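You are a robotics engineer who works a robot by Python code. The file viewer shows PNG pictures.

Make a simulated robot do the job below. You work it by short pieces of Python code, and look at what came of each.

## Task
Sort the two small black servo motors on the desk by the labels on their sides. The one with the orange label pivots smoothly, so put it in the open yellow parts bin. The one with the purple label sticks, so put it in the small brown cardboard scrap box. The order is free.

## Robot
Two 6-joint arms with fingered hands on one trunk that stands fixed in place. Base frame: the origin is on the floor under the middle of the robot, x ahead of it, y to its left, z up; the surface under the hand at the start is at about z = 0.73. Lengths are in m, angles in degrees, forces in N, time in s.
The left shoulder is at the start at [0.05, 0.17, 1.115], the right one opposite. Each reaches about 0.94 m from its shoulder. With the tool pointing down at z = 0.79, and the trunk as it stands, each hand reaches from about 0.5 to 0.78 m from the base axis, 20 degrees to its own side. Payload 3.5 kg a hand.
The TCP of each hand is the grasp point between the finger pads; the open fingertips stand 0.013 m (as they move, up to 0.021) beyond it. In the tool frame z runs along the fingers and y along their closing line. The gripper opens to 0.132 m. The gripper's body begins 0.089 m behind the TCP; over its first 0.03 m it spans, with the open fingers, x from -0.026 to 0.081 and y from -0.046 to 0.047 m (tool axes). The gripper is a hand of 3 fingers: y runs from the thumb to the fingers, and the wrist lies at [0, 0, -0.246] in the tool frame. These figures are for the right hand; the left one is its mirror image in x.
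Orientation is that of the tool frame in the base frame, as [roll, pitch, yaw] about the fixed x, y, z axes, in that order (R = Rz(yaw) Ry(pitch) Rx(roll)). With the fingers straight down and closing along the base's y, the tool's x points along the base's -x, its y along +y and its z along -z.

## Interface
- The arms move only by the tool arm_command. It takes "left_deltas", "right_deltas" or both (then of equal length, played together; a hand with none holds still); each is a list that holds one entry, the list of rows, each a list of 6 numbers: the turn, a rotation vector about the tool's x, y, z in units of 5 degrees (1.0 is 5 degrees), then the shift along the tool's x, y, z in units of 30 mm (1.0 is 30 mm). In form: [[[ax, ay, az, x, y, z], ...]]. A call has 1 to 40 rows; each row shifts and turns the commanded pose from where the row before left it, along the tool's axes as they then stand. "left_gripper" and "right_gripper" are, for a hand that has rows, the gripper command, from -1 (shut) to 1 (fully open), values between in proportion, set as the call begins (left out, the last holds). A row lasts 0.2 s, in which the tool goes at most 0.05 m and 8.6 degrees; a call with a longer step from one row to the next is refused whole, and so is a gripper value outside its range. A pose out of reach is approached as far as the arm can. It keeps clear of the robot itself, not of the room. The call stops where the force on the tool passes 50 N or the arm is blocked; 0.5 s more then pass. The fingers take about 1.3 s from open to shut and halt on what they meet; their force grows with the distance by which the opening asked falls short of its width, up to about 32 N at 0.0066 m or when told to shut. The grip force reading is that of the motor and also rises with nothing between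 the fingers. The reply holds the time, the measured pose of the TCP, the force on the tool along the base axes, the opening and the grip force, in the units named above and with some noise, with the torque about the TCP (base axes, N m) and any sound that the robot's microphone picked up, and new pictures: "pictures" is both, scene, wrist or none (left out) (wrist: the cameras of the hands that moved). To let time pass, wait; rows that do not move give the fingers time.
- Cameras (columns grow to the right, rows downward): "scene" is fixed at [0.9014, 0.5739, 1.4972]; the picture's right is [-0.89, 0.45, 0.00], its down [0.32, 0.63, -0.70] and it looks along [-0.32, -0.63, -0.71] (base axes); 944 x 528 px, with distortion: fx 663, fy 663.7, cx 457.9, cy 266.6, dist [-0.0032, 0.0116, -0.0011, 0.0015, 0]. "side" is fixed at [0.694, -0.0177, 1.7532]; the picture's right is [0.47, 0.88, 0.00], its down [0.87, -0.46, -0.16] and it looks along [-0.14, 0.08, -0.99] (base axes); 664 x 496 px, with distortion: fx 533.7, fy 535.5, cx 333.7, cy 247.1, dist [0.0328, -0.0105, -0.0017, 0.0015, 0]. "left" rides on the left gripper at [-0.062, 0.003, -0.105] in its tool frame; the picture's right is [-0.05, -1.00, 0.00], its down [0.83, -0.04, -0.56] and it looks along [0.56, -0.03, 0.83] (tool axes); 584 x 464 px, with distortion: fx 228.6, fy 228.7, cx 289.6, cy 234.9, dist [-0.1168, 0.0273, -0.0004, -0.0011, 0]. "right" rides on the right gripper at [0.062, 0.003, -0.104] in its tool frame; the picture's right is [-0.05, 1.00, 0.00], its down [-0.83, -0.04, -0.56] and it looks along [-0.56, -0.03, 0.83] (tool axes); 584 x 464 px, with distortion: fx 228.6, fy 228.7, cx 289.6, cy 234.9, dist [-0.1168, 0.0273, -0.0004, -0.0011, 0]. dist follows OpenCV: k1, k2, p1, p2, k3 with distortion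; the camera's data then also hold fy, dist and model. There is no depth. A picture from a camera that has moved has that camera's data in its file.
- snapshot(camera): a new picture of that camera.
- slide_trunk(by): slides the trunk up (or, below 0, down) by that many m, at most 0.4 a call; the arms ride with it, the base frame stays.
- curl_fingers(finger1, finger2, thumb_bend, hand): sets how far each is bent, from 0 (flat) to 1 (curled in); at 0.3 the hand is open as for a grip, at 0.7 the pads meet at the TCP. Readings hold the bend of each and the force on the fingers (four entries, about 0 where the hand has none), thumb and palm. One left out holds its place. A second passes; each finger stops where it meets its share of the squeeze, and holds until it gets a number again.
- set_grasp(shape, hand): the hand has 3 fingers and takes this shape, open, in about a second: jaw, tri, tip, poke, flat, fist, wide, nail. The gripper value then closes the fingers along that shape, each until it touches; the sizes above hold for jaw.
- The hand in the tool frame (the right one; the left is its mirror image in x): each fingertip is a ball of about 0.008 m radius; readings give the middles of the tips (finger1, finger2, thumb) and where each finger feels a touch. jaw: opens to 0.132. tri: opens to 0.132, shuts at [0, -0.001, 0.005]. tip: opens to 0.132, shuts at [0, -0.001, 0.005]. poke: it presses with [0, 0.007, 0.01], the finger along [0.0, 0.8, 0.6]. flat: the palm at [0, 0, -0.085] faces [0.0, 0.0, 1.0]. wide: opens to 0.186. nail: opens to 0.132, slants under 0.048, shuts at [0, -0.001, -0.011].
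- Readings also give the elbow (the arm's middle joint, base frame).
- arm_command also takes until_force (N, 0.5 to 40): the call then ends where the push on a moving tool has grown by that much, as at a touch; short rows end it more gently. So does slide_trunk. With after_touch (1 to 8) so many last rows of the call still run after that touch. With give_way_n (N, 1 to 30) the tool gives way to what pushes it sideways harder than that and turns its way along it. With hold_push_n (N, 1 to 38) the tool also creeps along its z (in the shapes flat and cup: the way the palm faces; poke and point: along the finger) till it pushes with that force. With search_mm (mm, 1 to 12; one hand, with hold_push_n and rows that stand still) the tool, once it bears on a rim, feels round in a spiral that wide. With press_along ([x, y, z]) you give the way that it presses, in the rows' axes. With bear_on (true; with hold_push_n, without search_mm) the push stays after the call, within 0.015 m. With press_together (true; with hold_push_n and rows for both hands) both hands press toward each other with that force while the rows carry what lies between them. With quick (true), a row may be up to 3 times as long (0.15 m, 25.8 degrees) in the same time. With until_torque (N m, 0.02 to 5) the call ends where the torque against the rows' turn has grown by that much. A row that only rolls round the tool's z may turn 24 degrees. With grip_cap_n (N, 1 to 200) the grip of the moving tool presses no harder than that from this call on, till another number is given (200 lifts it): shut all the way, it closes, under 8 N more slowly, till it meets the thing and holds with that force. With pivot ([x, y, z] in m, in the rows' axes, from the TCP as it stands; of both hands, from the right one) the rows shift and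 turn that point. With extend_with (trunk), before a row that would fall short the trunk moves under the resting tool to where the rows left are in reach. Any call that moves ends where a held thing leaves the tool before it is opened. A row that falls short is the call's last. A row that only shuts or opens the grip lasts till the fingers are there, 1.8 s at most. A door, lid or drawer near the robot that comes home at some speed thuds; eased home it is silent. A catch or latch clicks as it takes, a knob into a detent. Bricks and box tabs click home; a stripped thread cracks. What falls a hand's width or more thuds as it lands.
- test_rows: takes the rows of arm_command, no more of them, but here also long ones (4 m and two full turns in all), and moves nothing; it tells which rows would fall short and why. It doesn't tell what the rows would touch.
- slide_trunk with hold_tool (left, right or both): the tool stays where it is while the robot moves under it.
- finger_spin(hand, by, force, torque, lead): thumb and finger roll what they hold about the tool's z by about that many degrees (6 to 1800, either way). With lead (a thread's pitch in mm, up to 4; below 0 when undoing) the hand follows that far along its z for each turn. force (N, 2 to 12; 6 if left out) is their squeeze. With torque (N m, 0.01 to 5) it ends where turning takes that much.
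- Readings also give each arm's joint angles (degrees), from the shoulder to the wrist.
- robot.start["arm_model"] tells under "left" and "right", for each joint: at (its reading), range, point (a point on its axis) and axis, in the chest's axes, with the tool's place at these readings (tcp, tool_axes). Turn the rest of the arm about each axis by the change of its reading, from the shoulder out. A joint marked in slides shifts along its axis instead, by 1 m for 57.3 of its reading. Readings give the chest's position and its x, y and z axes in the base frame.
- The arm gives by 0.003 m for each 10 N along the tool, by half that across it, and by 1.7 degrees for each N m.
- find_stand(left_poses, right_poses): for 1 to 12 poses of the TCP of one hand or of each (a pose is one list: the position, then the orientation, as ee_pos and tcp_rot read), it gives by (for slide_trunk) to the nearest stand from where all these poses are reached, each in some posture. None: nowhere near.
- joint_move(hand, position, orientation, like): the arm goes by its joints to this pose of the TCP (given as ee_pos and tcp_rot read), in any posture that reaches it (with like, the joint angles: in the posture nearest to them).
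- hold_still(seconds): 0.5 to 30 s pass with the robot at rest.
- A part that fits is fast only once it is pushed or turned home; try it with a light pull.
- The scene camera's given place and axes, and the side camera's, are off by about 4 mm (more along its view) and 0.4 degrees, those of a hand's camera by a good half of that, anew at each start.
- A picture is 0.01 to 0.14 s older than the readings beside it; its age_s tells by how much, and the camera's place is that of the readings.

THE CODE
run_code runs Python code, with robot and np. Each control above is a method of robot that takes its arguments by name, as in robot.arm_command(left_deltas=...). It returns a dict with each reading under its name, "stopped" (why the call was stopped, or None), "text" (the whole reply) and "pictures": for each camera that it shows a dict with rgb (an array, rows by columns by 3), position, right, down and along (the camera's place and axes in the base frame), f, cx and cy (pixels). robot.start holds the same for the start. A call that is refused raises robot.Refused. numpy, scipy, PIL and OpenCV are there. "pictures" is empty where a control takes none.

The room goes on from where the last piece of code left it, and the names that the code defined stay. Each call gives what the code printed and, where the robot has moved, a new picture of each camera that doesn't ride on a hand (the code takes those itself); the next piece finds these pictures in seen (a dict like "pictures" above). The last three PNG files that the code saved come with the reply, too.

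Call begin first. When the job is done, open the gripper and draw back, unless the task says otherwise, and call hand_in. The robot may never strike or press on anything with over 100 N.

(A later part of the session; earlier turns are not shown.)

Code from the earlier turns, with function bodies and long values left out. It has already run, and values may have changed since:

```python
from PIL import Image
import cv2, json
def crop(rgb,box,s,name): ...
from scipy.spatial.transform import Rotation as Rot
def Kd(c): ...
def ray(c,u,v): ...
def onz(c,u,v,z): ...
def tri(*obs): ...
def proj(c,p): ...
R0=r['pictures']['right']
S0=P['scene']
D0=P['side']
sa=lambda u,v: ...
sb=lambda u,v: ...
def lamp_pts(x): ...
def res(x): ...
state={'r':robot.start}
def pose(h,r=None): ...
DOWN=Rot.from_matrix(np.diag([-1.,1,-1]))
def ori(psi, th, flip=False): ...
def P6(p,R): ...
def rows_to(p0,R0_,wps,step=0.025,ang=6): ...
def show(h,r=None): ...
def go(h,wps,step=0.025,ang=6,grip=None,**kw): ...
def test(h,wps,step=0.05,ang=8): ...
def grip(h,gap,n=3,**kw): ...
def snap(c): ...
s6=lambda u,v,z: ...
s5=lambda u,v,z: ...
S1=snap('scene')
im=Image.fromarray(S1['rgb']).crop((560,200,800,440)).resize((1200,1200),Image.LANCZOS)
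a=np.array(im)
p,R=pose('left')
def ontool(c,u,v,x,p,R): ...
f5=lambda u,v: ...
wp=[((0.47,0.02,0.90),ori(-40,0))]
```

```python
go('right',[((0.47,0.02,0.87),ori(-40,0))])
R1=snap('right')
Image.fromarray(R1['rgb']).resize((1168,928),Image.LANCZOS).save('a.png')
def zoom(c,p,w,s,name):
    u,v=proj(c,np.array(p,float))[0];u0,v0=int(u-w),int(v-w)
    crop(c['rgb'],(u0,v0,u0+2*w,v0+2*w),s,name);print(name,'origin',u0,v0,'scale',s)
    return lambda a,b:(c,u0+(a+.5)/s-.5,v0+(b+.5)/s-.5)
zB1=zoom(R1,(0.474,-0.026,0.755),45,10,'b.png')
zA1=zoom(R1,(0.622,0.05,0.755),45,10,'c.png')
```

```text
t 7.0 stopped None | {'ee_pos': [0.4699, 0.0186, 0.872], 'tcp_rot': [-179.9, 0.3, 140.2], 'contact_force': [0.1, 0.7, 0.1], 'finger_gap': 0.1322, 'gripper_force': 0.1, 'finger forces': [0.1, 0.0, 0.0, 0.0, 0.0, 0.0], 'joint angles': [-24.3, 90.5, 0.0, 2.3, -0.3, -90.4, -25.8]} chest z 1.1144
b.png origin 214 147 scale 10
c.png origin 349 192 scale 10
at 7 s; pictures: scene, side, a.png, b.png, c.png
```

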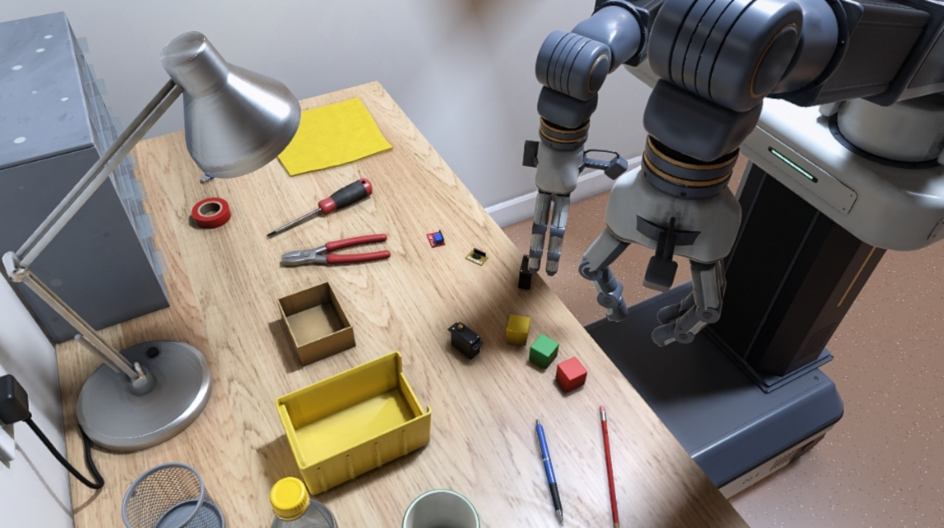

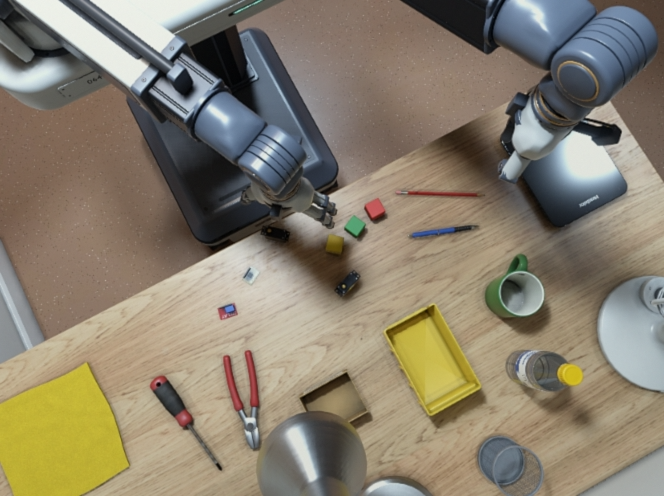

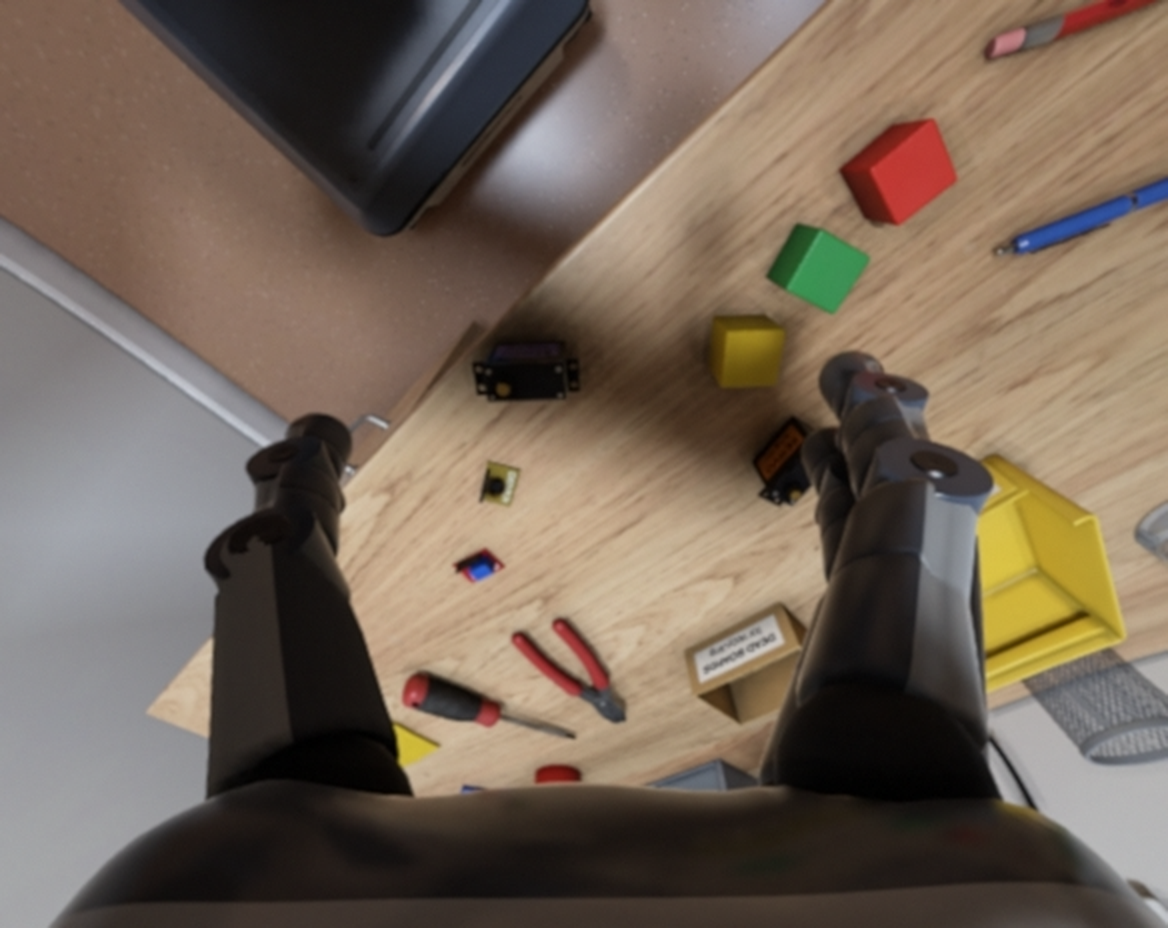

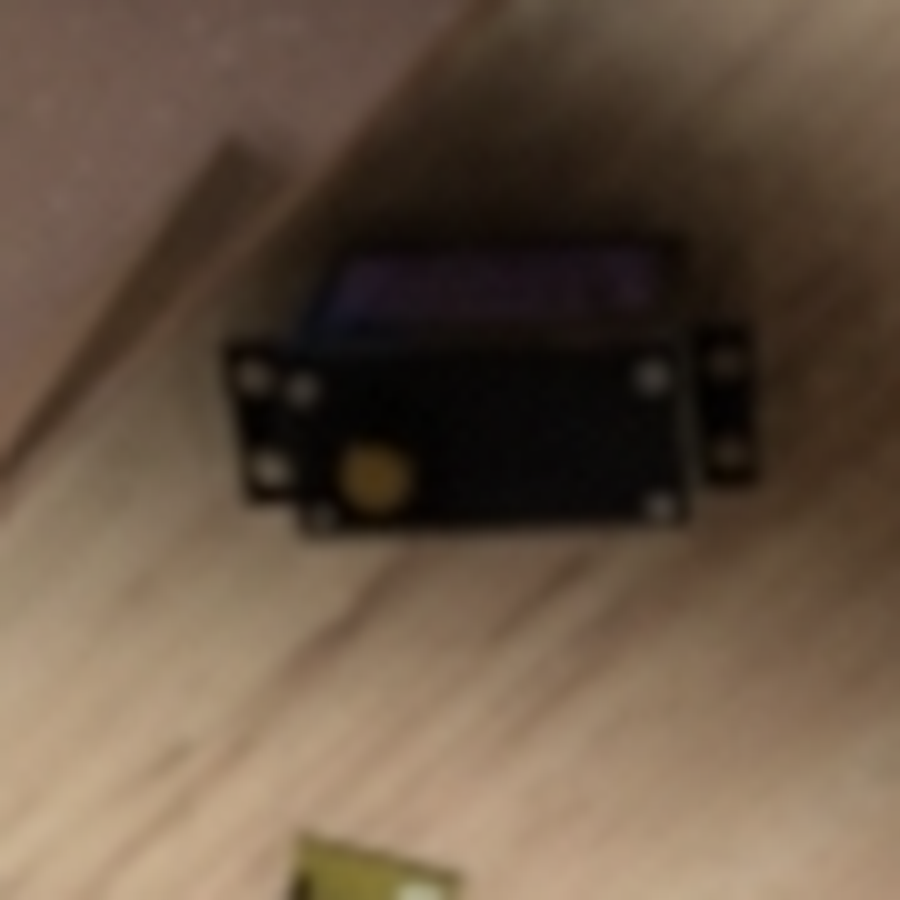

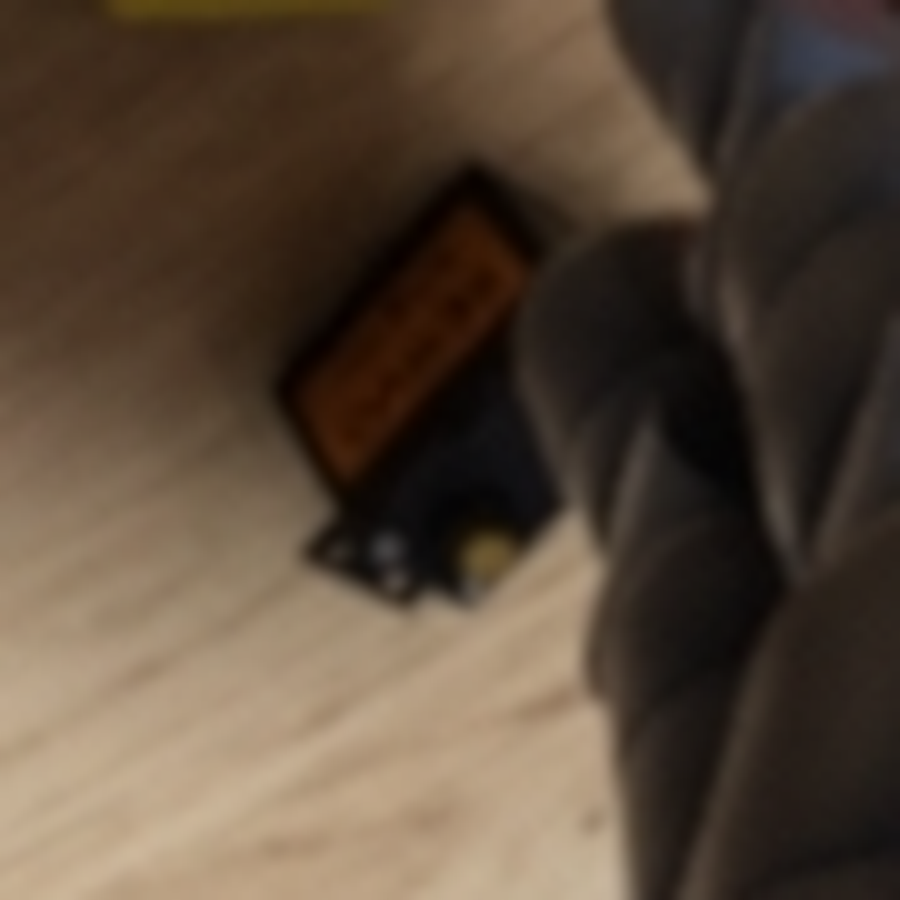

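```python
S5=lambda u,v:(S0,410+u/5-.4,215+v/5-.4)
D6=lambda u,v:(D0,230+u/6-.42,185+v/6-.42)
R6=lambda u,v:(R0,360+u/6-.42,v/6-.42)
Bs=[tri(zB1(302,390),S5(621,209),R6(211,121)),tri(zB1(321,515),S5(578,201),R6(166,178)),tri(zB1(652,376),S5(602,287),R6(304,239)),tri(zB1(660,505),S5(557,279),R6(260,292))]
for b in Bs:print(b)
Bp=np.array([b[0] for b in Bs]);print(Bp.mean(0));d=Bp[2:].mean(0)-Bp[:2].mean(0);print(np.degrees(np.arctan2(d[1],d[0])),np.linalg.norm(d))
print(tri(zB1(377,476),S5(596,211),D6(236,273),R6(218,170)))
r=robot.slide_trunk(by=0.06,hold_tool='right');state['r']=r;show('right');show('left')
wp=[((0.474,-0.026,0.85),ori(48,12))]
test('right',wp+[((0.474,-0.026,0.765),ori(48,12))])
```

```text
(array([ 0.4572, -0.0316,  0.7682]), [0.0046, 0.0045, 0.0007])
(array([ 0.4674, -0.0406,  0.768 ]), [0.0048, 0.0048, 0.0006])
(array([ 0.4794, -0.0058,  0.7677]), [0.0044, 0.0045, 0.001])
(array([ 0.4898, -0.0148,  0.7675]), [0.0045, 0.0048, 0.001])
[ 0.47345 -0.0232   0.76785]
49.16179667534396 0.03410542478844094
(array([ 0.4669, -0.0316,  0.7726]), [0.0049, 0.004, 0.0021, 0.001])
t 8.5 stopped None | {'ee_pos': [0.472, 0.019, 0.8706], 'tcp_rot': [-179.9, 0.2, 140.2], 'contact_force': [0.4, 0.4, -0.3], 'finger_gap': 0.1322, 'gripper_force': 0.0, 'finger forces': [0.1, 0.1, 0.1, 0.0, 0.0, 0.0], 'joint angles': [-24.3, 83.3, 0.0, 2.5, -0.3, -83.3, -25.8]} chest z 1.1721
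t 8.5 stopped None | {'ee_pos': [0.5912, 0.3148, 1.1163], 'tcp_rot': [179.7, -0.1, -140.1], 'contact_force': [0.7, -0.2, -0.5], 'finger_gap': 0.0225, 'gripper_force': 0.1, 'finger forces': [0.0, 0.1, 0.1, 0.0, 0.0, 0.0], 'joint angles': [14.8, 108.9, 0.0, 9.9, -0.2, -109.1, 115.0]} chest z 1.1721
right hand would fall short: row 9, 10, 11 (row 9: joint 3 at its end (1 is at the shoulder); short by 0.005 m and 7.0 degrees; another posture of the arm reaches the last pose; with extend_with the robot looks for a place from which the rows are in reach)
right fingertips at the last pose, as now bent (base frame): [[0.411, 0.016, 0.759], [0.426, 0.033, 0.764], [0.529, -0.076, 0.762]]
at 9 s; pictures: scene, side
```

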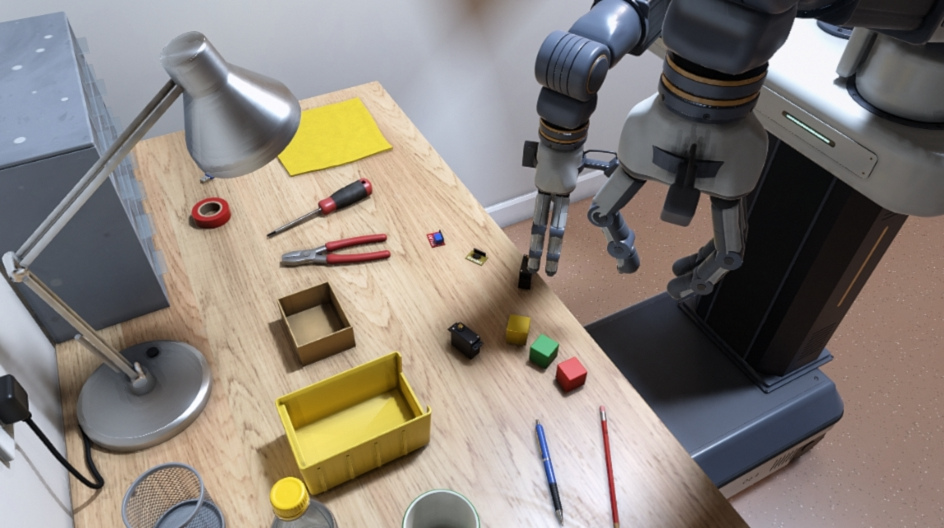

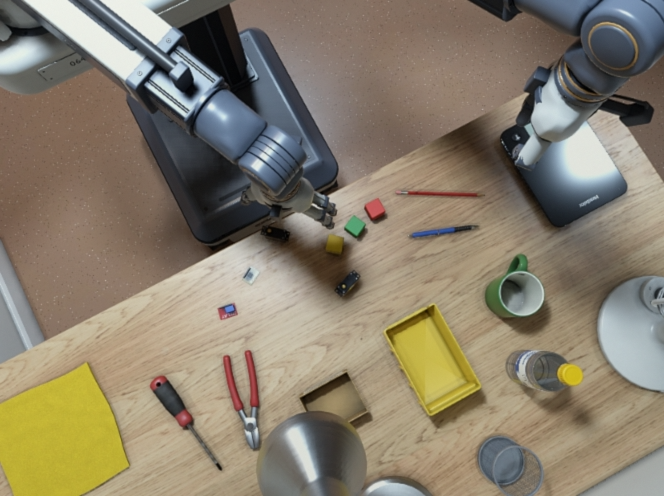

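```python
r=robot.slide_trunk(by=0.04,hold_tool='right');state['r']=r;show('right')
wp=[((0.474,-0.018,0.825),ori(49,0)),((0.470,-0.027,0.815),ori(49,12))]
t=test('right',wp+[((0.474,-0.023,0.765),ori(49,12))])
if 'every row' in t['text']:
    go('right',wp,grip=0.06/0.066-1)
    R2=snap('right')
    Image.fromarray(R2['rgb']).resize((1168,928),Image.LANCZOS).save('a.png')
    zB2=zoom(R2,(0.474,-0.023,0.76),60,8,'b.png')
```

```text
t 9.9 stopped None | {'ee_pos': [0.4708, 0.0198, 0.8707], 'tcp_rot': [-179.9, 0.2, 140.2], 'contact_force': [-0.5, 0.1, 0.5], 'finger_gap': 0.1322, 'gripper_force': 0.0, 'finger forces': [0.1, 0.0, 0.1, 0.0, 0.0, 0.0], 'joint angles': [-24.4, 78.2, 0.0, 2.9, -0.3, -78.2, -25.7]} chest z 1.2144
every row is in reach
right fingertips at the last pose, as now bent (base frame): [[0.411, 0.017, 0.759], [0.427, 0.035, 0.764], [0.531, -0.072, 0.762]]
t 13.9 stopped None | {'ee_pos': [0.4708, -0.0283, 0.8156], 'tcp_rot': [179.9, 12.1, -131.3], 'contact_force': [1.3, -1.1, 0.1], 'finger_gap': 0.0595, 'gripper_force': 0.1, 'finger forces': [0.1, 0.1, 0.1, 0.0, 0.1, 0.0], 'joint angles': [-14.9, 68.5, 0.0, 0.5, 8.0, -58.5, -127.3]} chest z 1.2144
b.png origin 230 118 scale 8
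at 14 s; pictures: scene, side, a.png, b.png
```

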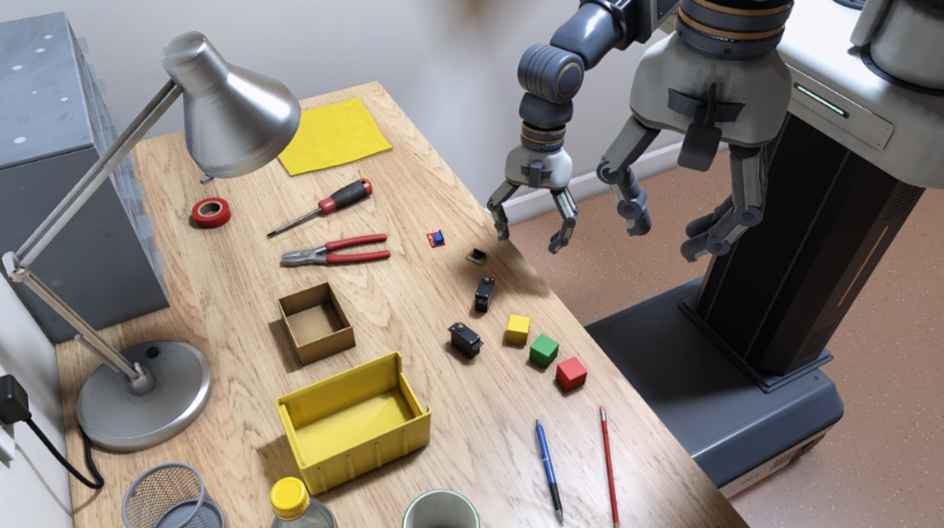

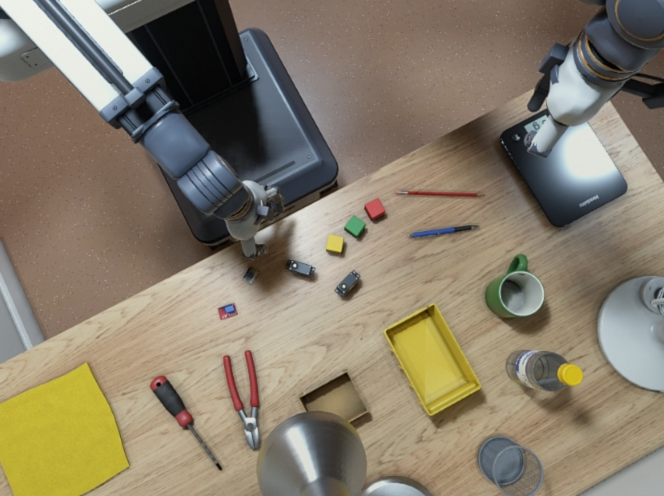

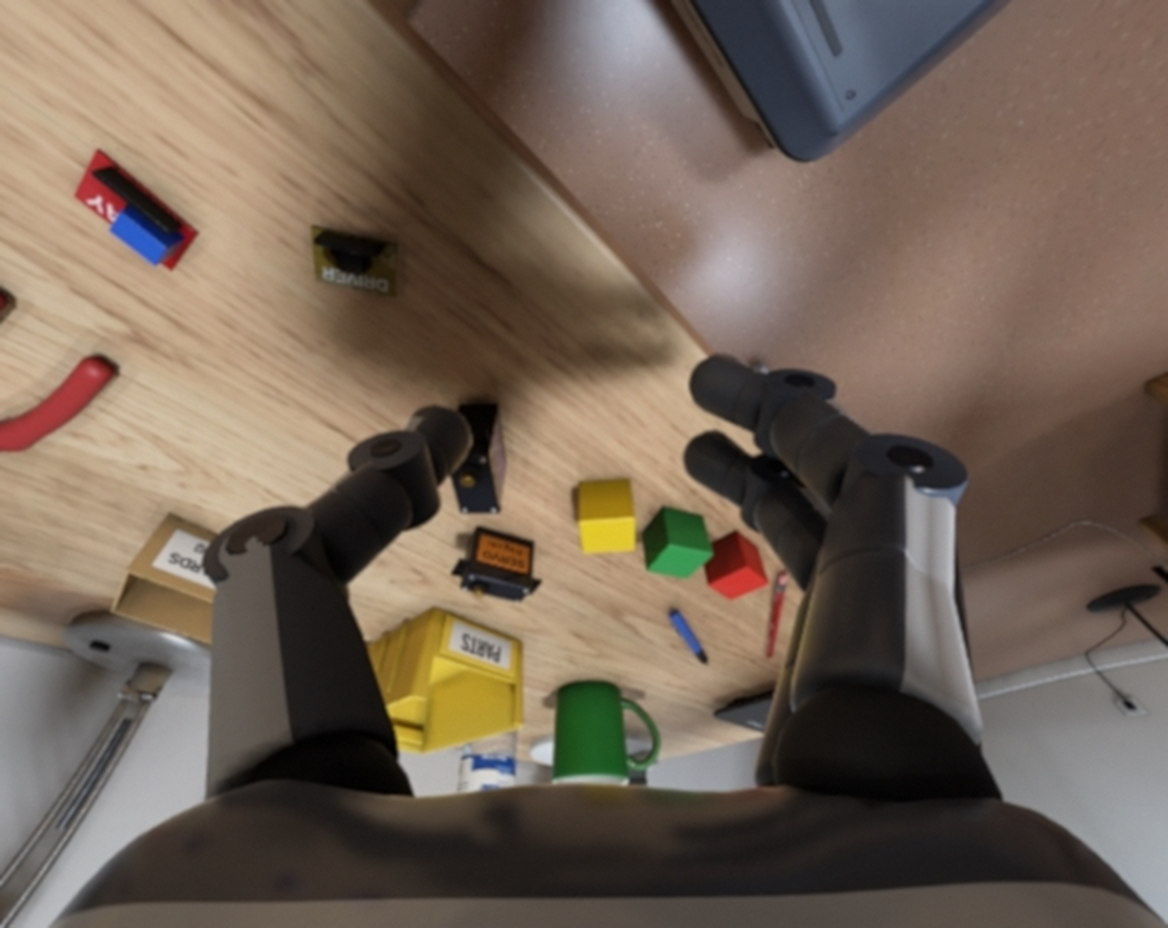

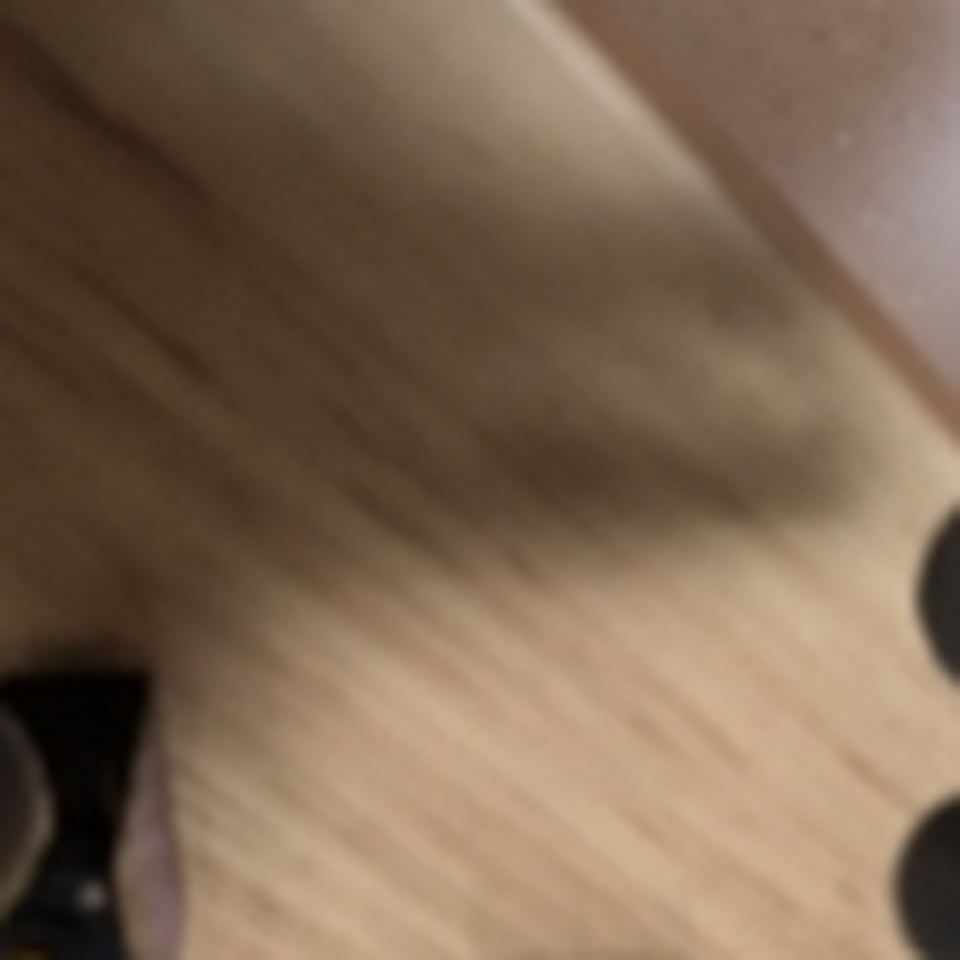

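```python
print(state['r']['text'])
r=robot.hold_still(seconds=2);state['r']=r
S2=snap('scene');D2=snap('side');R2b=snap('right')
zS2=zoom(S2,(0.58,0.01,0.755),55,9,'a.png')
zD2=zoom(D2,(0.58,0.01,0.755),50,10,'b.png')
zB2=zoom(R2b,(0.57,0.0,0.755),60,8,'c.png')
```

```text
t: 13.9
left_ee_pos: [0.5921, 0.3146, 1.1573]
left_tcp_rot: [179.7, -0.1, -140.1]
left_contact_force: [0.5, 0.2, 0.4]
left_torque: [0.0, 0.04, 0.0]
left_finger_gap: 0.0225
left_gripper_force: 0.0
left_shape: jaw
left_bend: [0.63, 0.63, 0.63]
left_finger forces: [0.0, 0.0, 0.1, 0.0, 0.0, 0.0]
left_fingertips: [[-0.0122, 0.0197, 0.0056], [0.0114, 0.0203, 0.0066], [-0.0008, -0.0202, 0.0031]]
left_joint angles: [14.9, 108.8, 0.0, 9.8, -0.2, -109.0, 114.9]
left_elbow: [0.4974, 0.2891, 1.375]
right_ee_pos: [0.4708, -0.0283, 0.8156]
right_tcp_rot: [179.9, 12.1, -131.3]
right_contact_force: [1.3, -1.1, 0.1]
right_torque: [-0.02, -0.02, -0.01]
right_finger_gap: 0.0595
right_gripper_force: 0.1
right_shape: jaw
right_bend: [0.52, 0.52, 0.52]
right_finger forces: [0.1, 0.1, 0.1, 0.0, 0.1, 0.0]
right_fingertips: [[0.0119, 0.0376, 0.0051], [-0.0121, 0.0382, 0.0045], [0.0001, -0.0386, 0.0039]]
right_joint angles: [-14.9, 68.5, 0.0, 0.5, 8.0, -58.5, -127.3]
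right_elbow: [0.3445, -0.0897, 1.093]
right joints allow a turn about the tool's z of: [300.0, -40.0]
trunk travel left (down, up): [-0.7, 0.01]
chest position: [0.0012, -0.0002, 1.2144]
chest axes: [[1.0, 0.0001, -0.0008], [-0.0001, 1.0, -0.0002], [0.0008, 0.0002, 1.0]]
a.png origin 424 253 scale 9
b.png origin 268 223 scale 10
c.png origin 177 188 scale 8
at 16 s; pictures: scene, side, a.png, b.png, c.png
```

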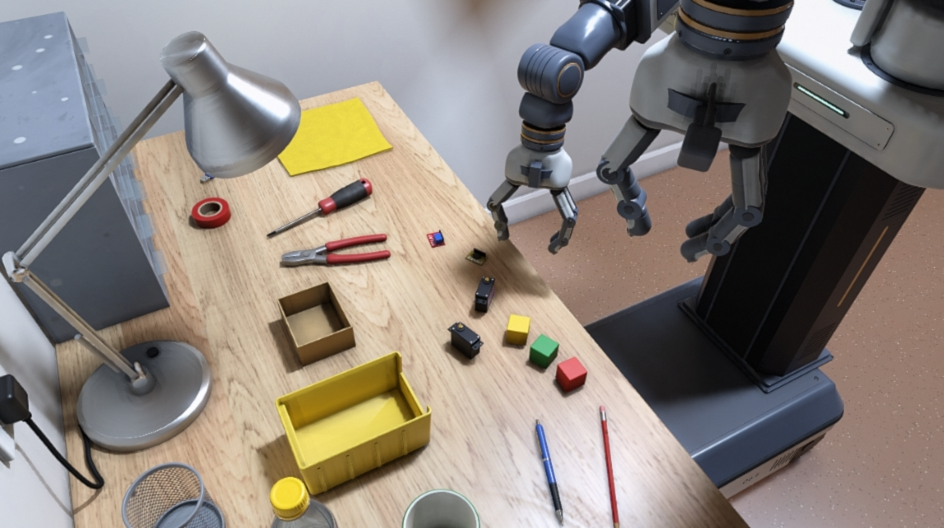

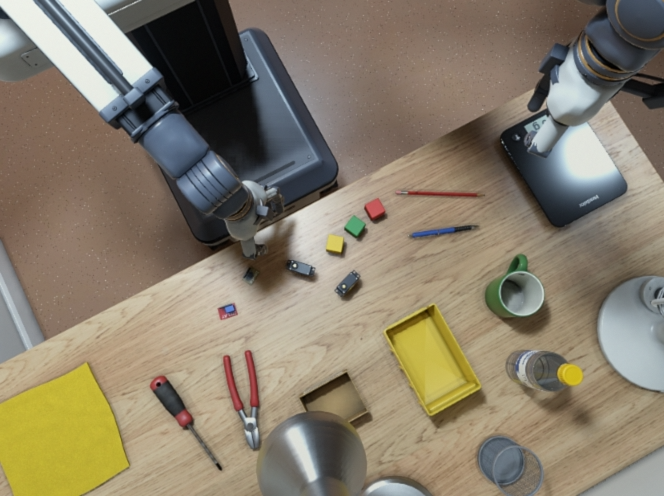

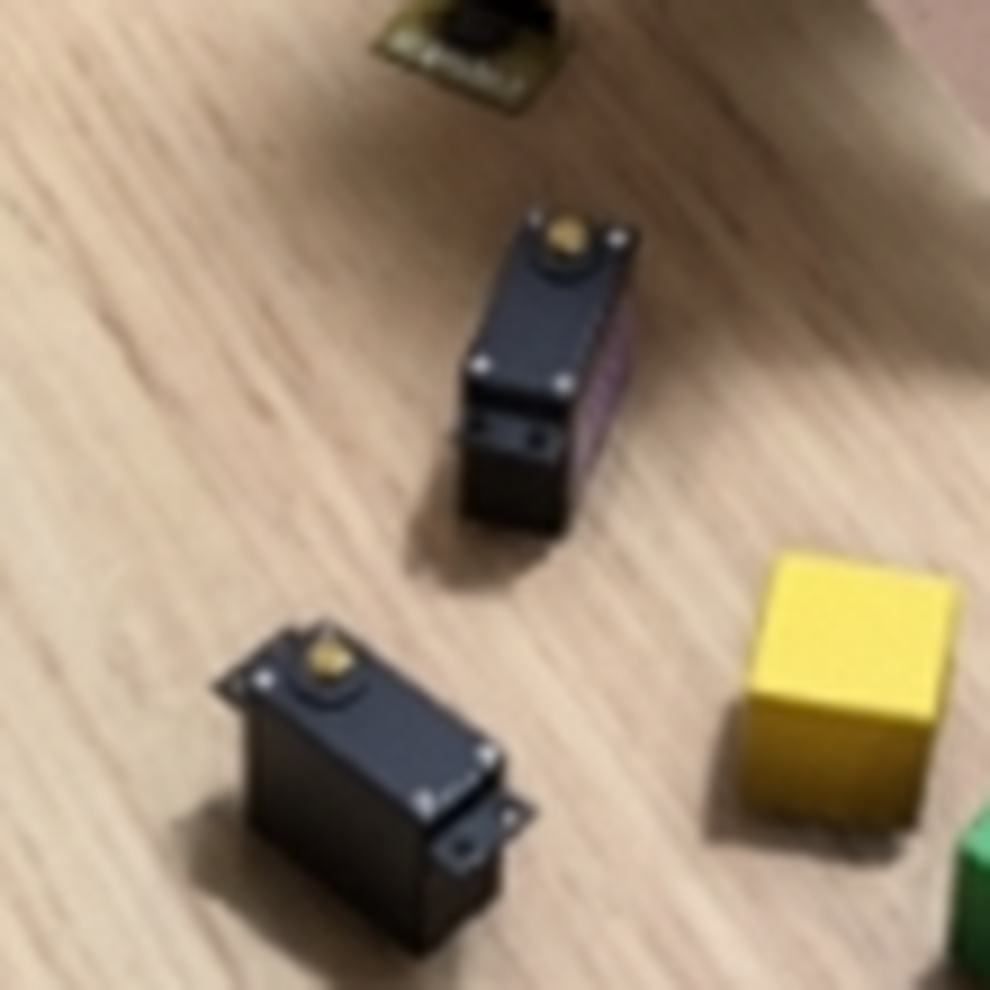

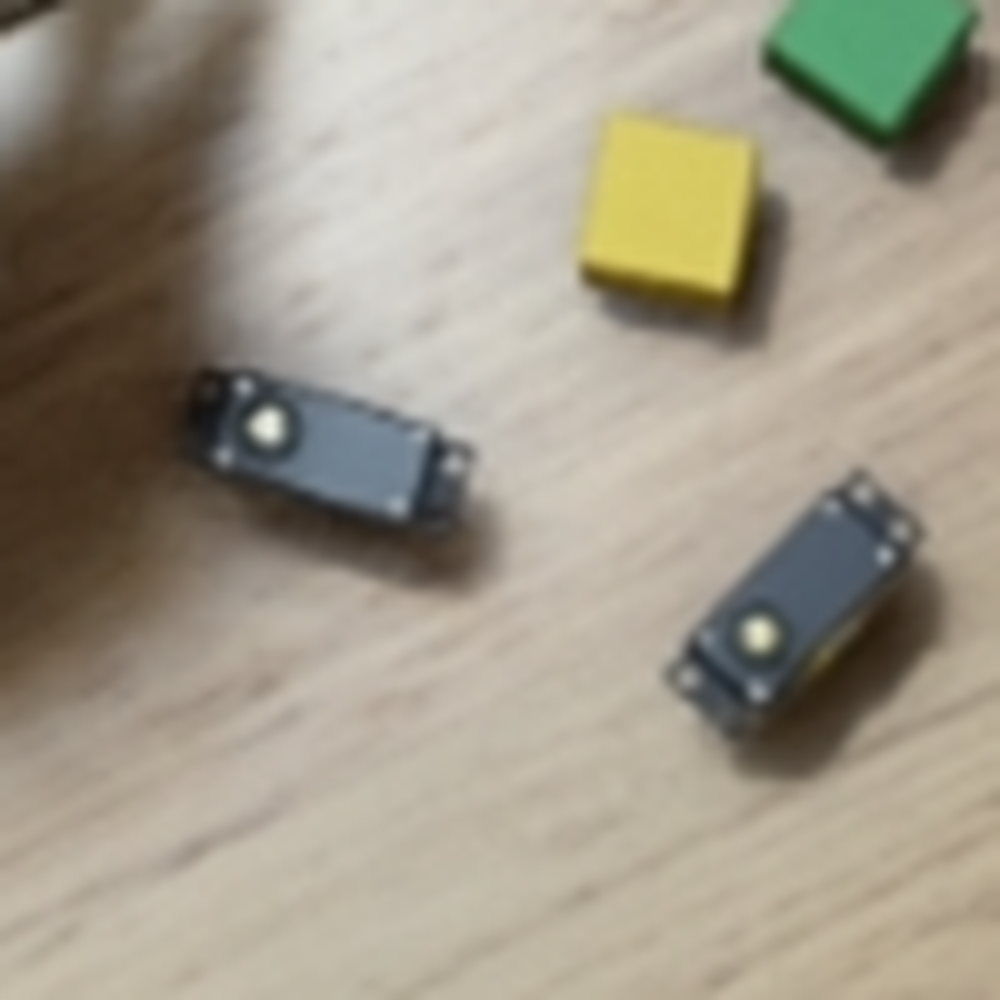

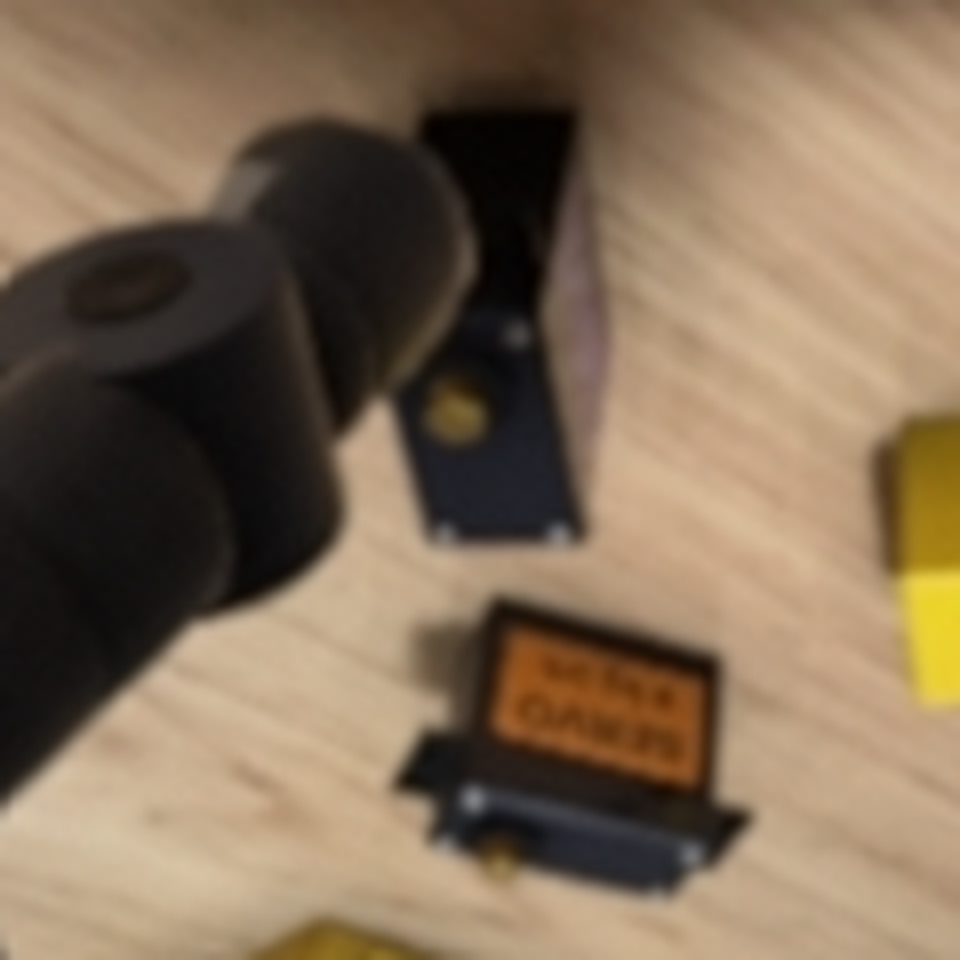

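```python
def rect(obs):
    Q=[tri(*o) for o in obs]
    for q in Q:print(q)
    Q=np.array([q[0] for q in Q]);d=Q[2:].mean(0)-Q[:2].mean(0)
    print('centre',Q.mean(0).round(4),'heading',np.degrees(np.arctan2(d[1],d[0])).round(1));return Q.mean(0),np.degrees(np.arctan2(d[1],d[0]))
cB,hB=rect([(zS2(617,237),zD2(244,387),zB2(517,333)),(zS2(535,216),zD2(225,456)),(zS2(563,381),zD2(418,435),zB2(558,532)),(zS2(481,364),zD2(399,503),zB2(445,532))])
cA,hA=rect([(zS2(487,753),zD2(833,508),zB2(690,853)),(zS2(425,799),zD2(884,553),zB2(657,890)),(zS2(265,680),zD2(759,689),zB2(446,842)),(zD2(706,637),zB2(473,798))])
Rg=ori(hB,12)
hov=cB+np.array([0,0,-0.004])-Rg.apply([0,0,0.05])
go('right',[((0.51,-0.025,0.83),Rg),(hov,Rg)])
R3=snap('right')
zB3=zoom(R3,cB,60,8,'b.png')
Image.fromarray(R3['rgb']).resize((1168,928),Image.LANCZOS).save('a.png')
```

```text
(array([ 0.5375, -0.0222,  0.7667]), [0.0031, 0.0003, 0.0033])
(array([ 0.5494, -0.0321,  0.7703]), [0.0017, 0.0017])
(array([0.561 , 0.002 , 0.7662]), [0.0031, 0.0003, 0.0029])
(array([ 0.571 , -0.0073,  0.766 ]), [0.0035, 0.0008, 0.0029])
centre [ 0.5547 -0.0149  0.7673] heading 47.4
(array([0.6089, 0.0641, 0.7649]), [0.0026, 0.0003, 0.0028])
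(array([0.6214, 0.0682, 0.765 ]), [0.0032, 0.0006, 0.0027])
(array([0.6328, 0.036 , 0.7652]), [0.0034, 0.0008, 0.003])
(array([0.6184, 0.0328, 0.7643]), [0.0012, 0.0012])
centre [0.6204 0.0503 0.7648] heading -71.8
t 17.1 stopped None | {'ee_pos': [0.5464, -0.0249, 0.811], 'tcp_rot': [179.7, 11.9, -132.8], 'contact_force': [1.2, 0.6, 0.1], 'finger_gap': 0.0595, 'gripper_force': 0.0, 'finger forces': [0.0, 0.0, 0.0, 0.1, 0.1, 0.0], 'joint angles': [-13.1, 71.3, 0.0, 4.6, 7.8, -61.6, -127.3]} chest z 1.2144
b.png origin 229 133 scale 8
at 17 s; pictures: scene, side, b.png, a.png
```

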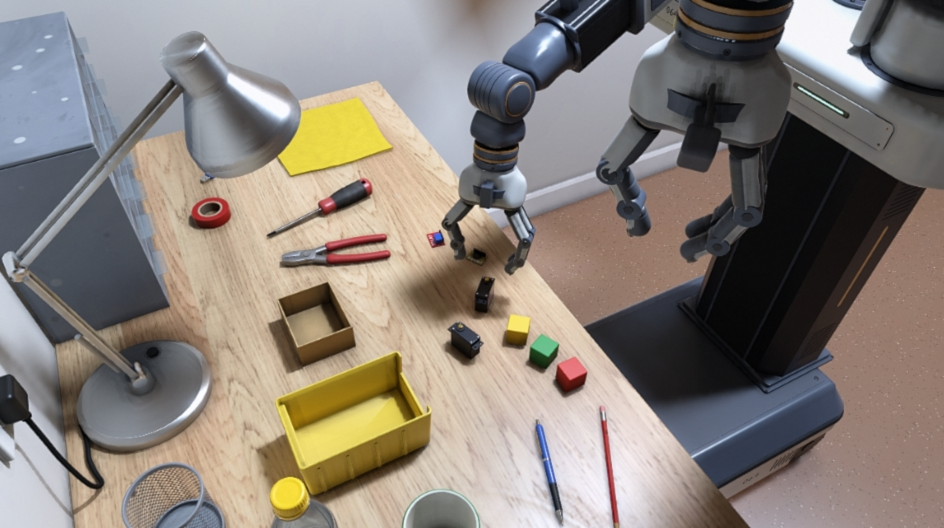

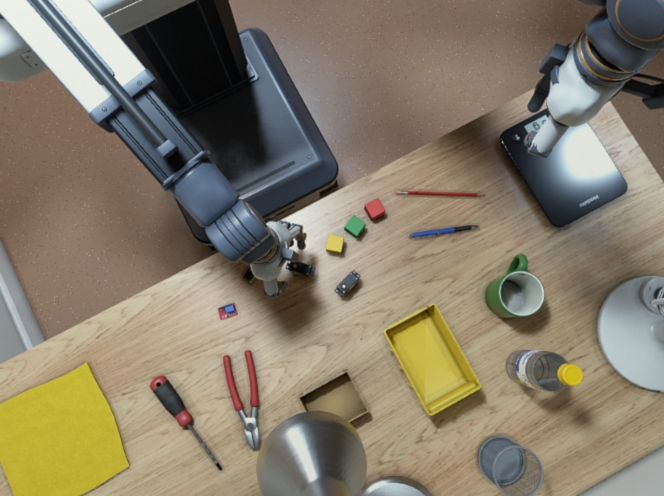

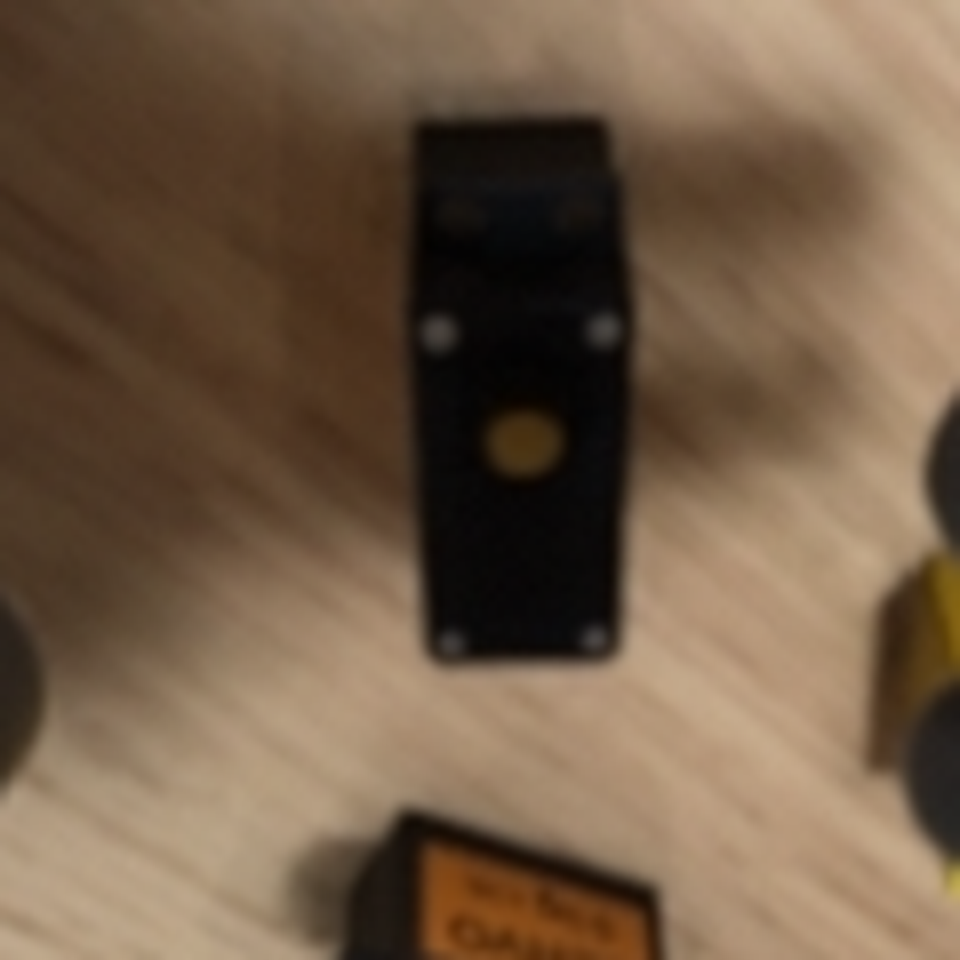

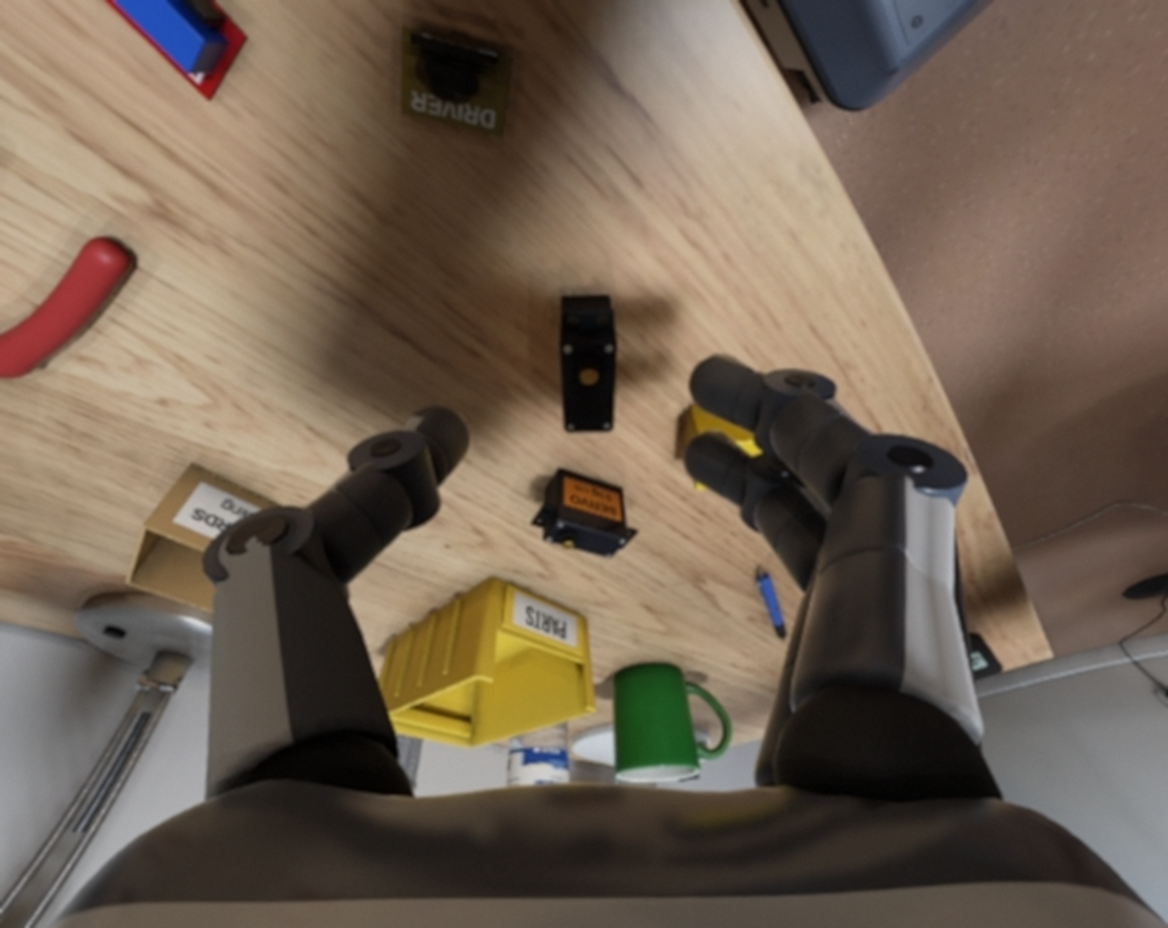

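```python
p,R=pose('right')
for z in(0.764,0.767,0.770):
    Q=np.array([onz(*zB3(*q),z) for q in[(603,330),(437,333),(595,638),(451,642)]]);d=Q[2:].mean(0)-Q[:2].mean(0)
    print(z,Q.mean(0).round(4),np.linalg.norm(d).round(4),np.linalg.norm(Q[0]-Q[1]).round(4),np.degrees(np.arctan2(d[1],d[0])).round(1),'tool',R.inv().apply(Q.mean(0)-p).round(4))
print(tri(zB3(603,330),zB2(517,333)),tri(zB3(595,638),zB2(558,532)),tri(zB3(451,642),zB2(445,532)))
print('bottom',tri(zB3(607,119),zB2(580,108)),tri(zB3(414,123),zB2(421,114)))
a=np.array(Image.fromarray(R3['rgb']).crop((190,160,400,270)).resize((1260,660),Image.LANCZOS))
a=np.clip(a*1.6,0,255).astype(np.uint8)
for t_ in state['r']['right_fingertips']:
    c=p+R.apply(t_);n=c-R3['position'];n/=np.linalg.norm(n);e1=np.cross(n,[0,0,1]);e1/=np.linalg.norm(e1);e2=np.cross(n,e1)
    for ph in np.linspace(0,6.28,40):
        u,v=proj(R3,c+0.008*(e1*np.cos(ph)+e2*np.sin(ph)))[0]
        cv2.circle(a,(int((u+.5-190)*6),int((v+.5-160)*6)),2,(0,255,0),-1)
Image.fromarray(a).save('a.png')
```

```text
0.764 [ 0.5546 -0.0106  0.764 ] 0.0345 0.0142 45.6 tool [-0.006   0.0035  0.0493]
0.767 [ 0.5531 -0.0122  0.767 ] 0.0337 0.0139 45.6 tool [-0.0045  0.0035  0.0459]
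0.77 [ 0.5517 -0.0137  0.77  ] 0.033 0.0136 45.6 tool [-0.0031  0.0035  0.0426]
(array([ 0.5376, -0.0182,  0.7637]), [0.0004, 0.0004]) (array([0.5618, 0.0063, 0.7633]), [0.0006, 0.0006]) (array([ 0.5726, -0.0029,  0.7624]), [0.0006, 0.0006])
bottom (array([ 0.5341, -0.0178,  0.7267]), [0.0003, 0.0003]) (array([ 0.5474, -0.0317,  0.7283]), [0.0002, 0.0002])
at 17 s; pictures: a.png
```

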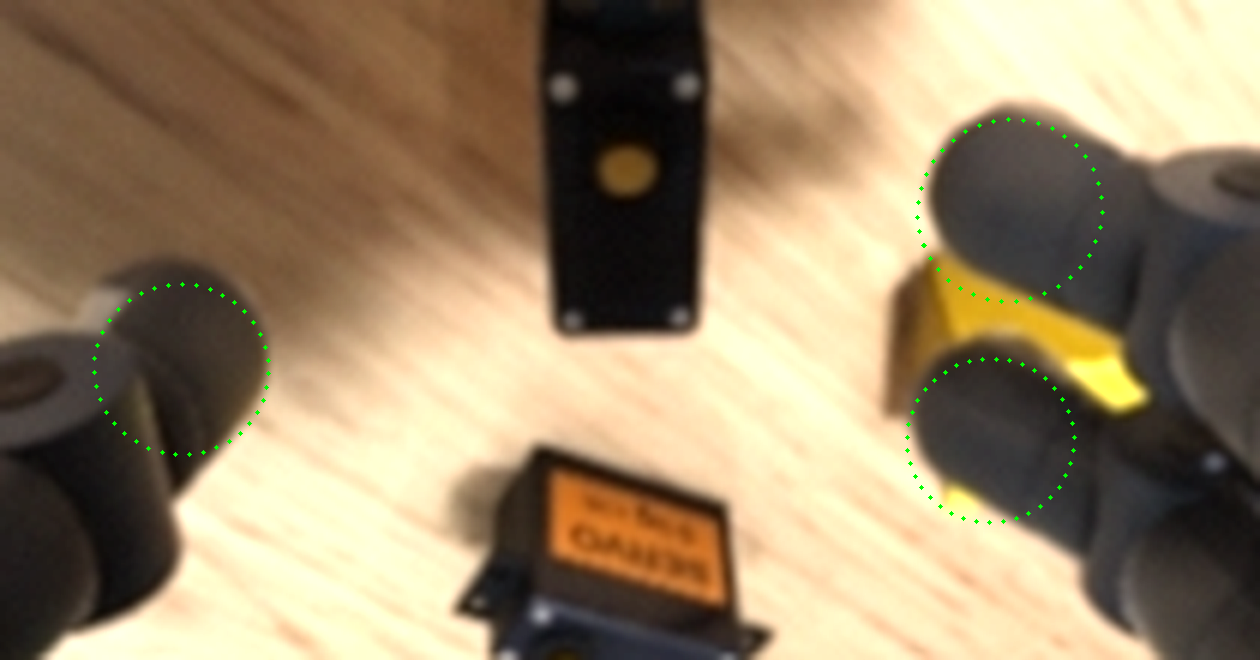

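```python
Rg=ori(45.8,12)
tipc=np.array([0.5555,-0.0104,0.7570])
pg=tipc-Rg.apply([0,0,0.005])
go('right',[(pg-Rg.apply([0,0,0.035]),Rg)],grip=0.044/0.066-1,step=0.01)
go('right',[(pg,Rg)],step=0.005,until_force=4)
print(pg)
R4=snap('right');S4=snap('scene')
zoom(R4,tipc,90,6,'a.png');zoom(S4,tipc,60,8,'b.png')
```

```text
t 17.9 stopped None | {'ee_pos': [0.5494, -0.0139, 0.7977], 'tcp_rot': [-179.7, 12.0, -134.0], 'contact_force': [-0.5, -0.1, -0.3], 'finger_gap': 0.0409, 'gripper_force': 0.0, 'finger forces': [0.0, 0.0, 0.0, 0.0, 0.0, 0.0], 'joint angles': [-14.6, 70.0, 0.0, 5.0, 6.9, -59.6, -124.3]} chest z 1.2144
t 19.9 stopped None | {'ee_pos': [0.5569, -0.0113, 0.7616], 'tcp_rot': [179.7, 12.2, -134.0], 'contact_force': [-0.1, 1.3, -0.2], 'finger_gap': 0.0444, 'gripper_force': 0.0, 'finger forces': [0.1, 0.1, 0.0, 0.0, 0.0, 0.1], 'joint angles': [-14.5, 66.5, 0.0, 6.3, 7.7, -56.4, -125.2]} chest z 1.2144
[ 0.55477526 -0.01114527  0.76189074]
a.png origin 202 127 scale 6
b.png origin 427 233 scale 8
at 20 s; pictures: scene, side, a.png, b.png
```

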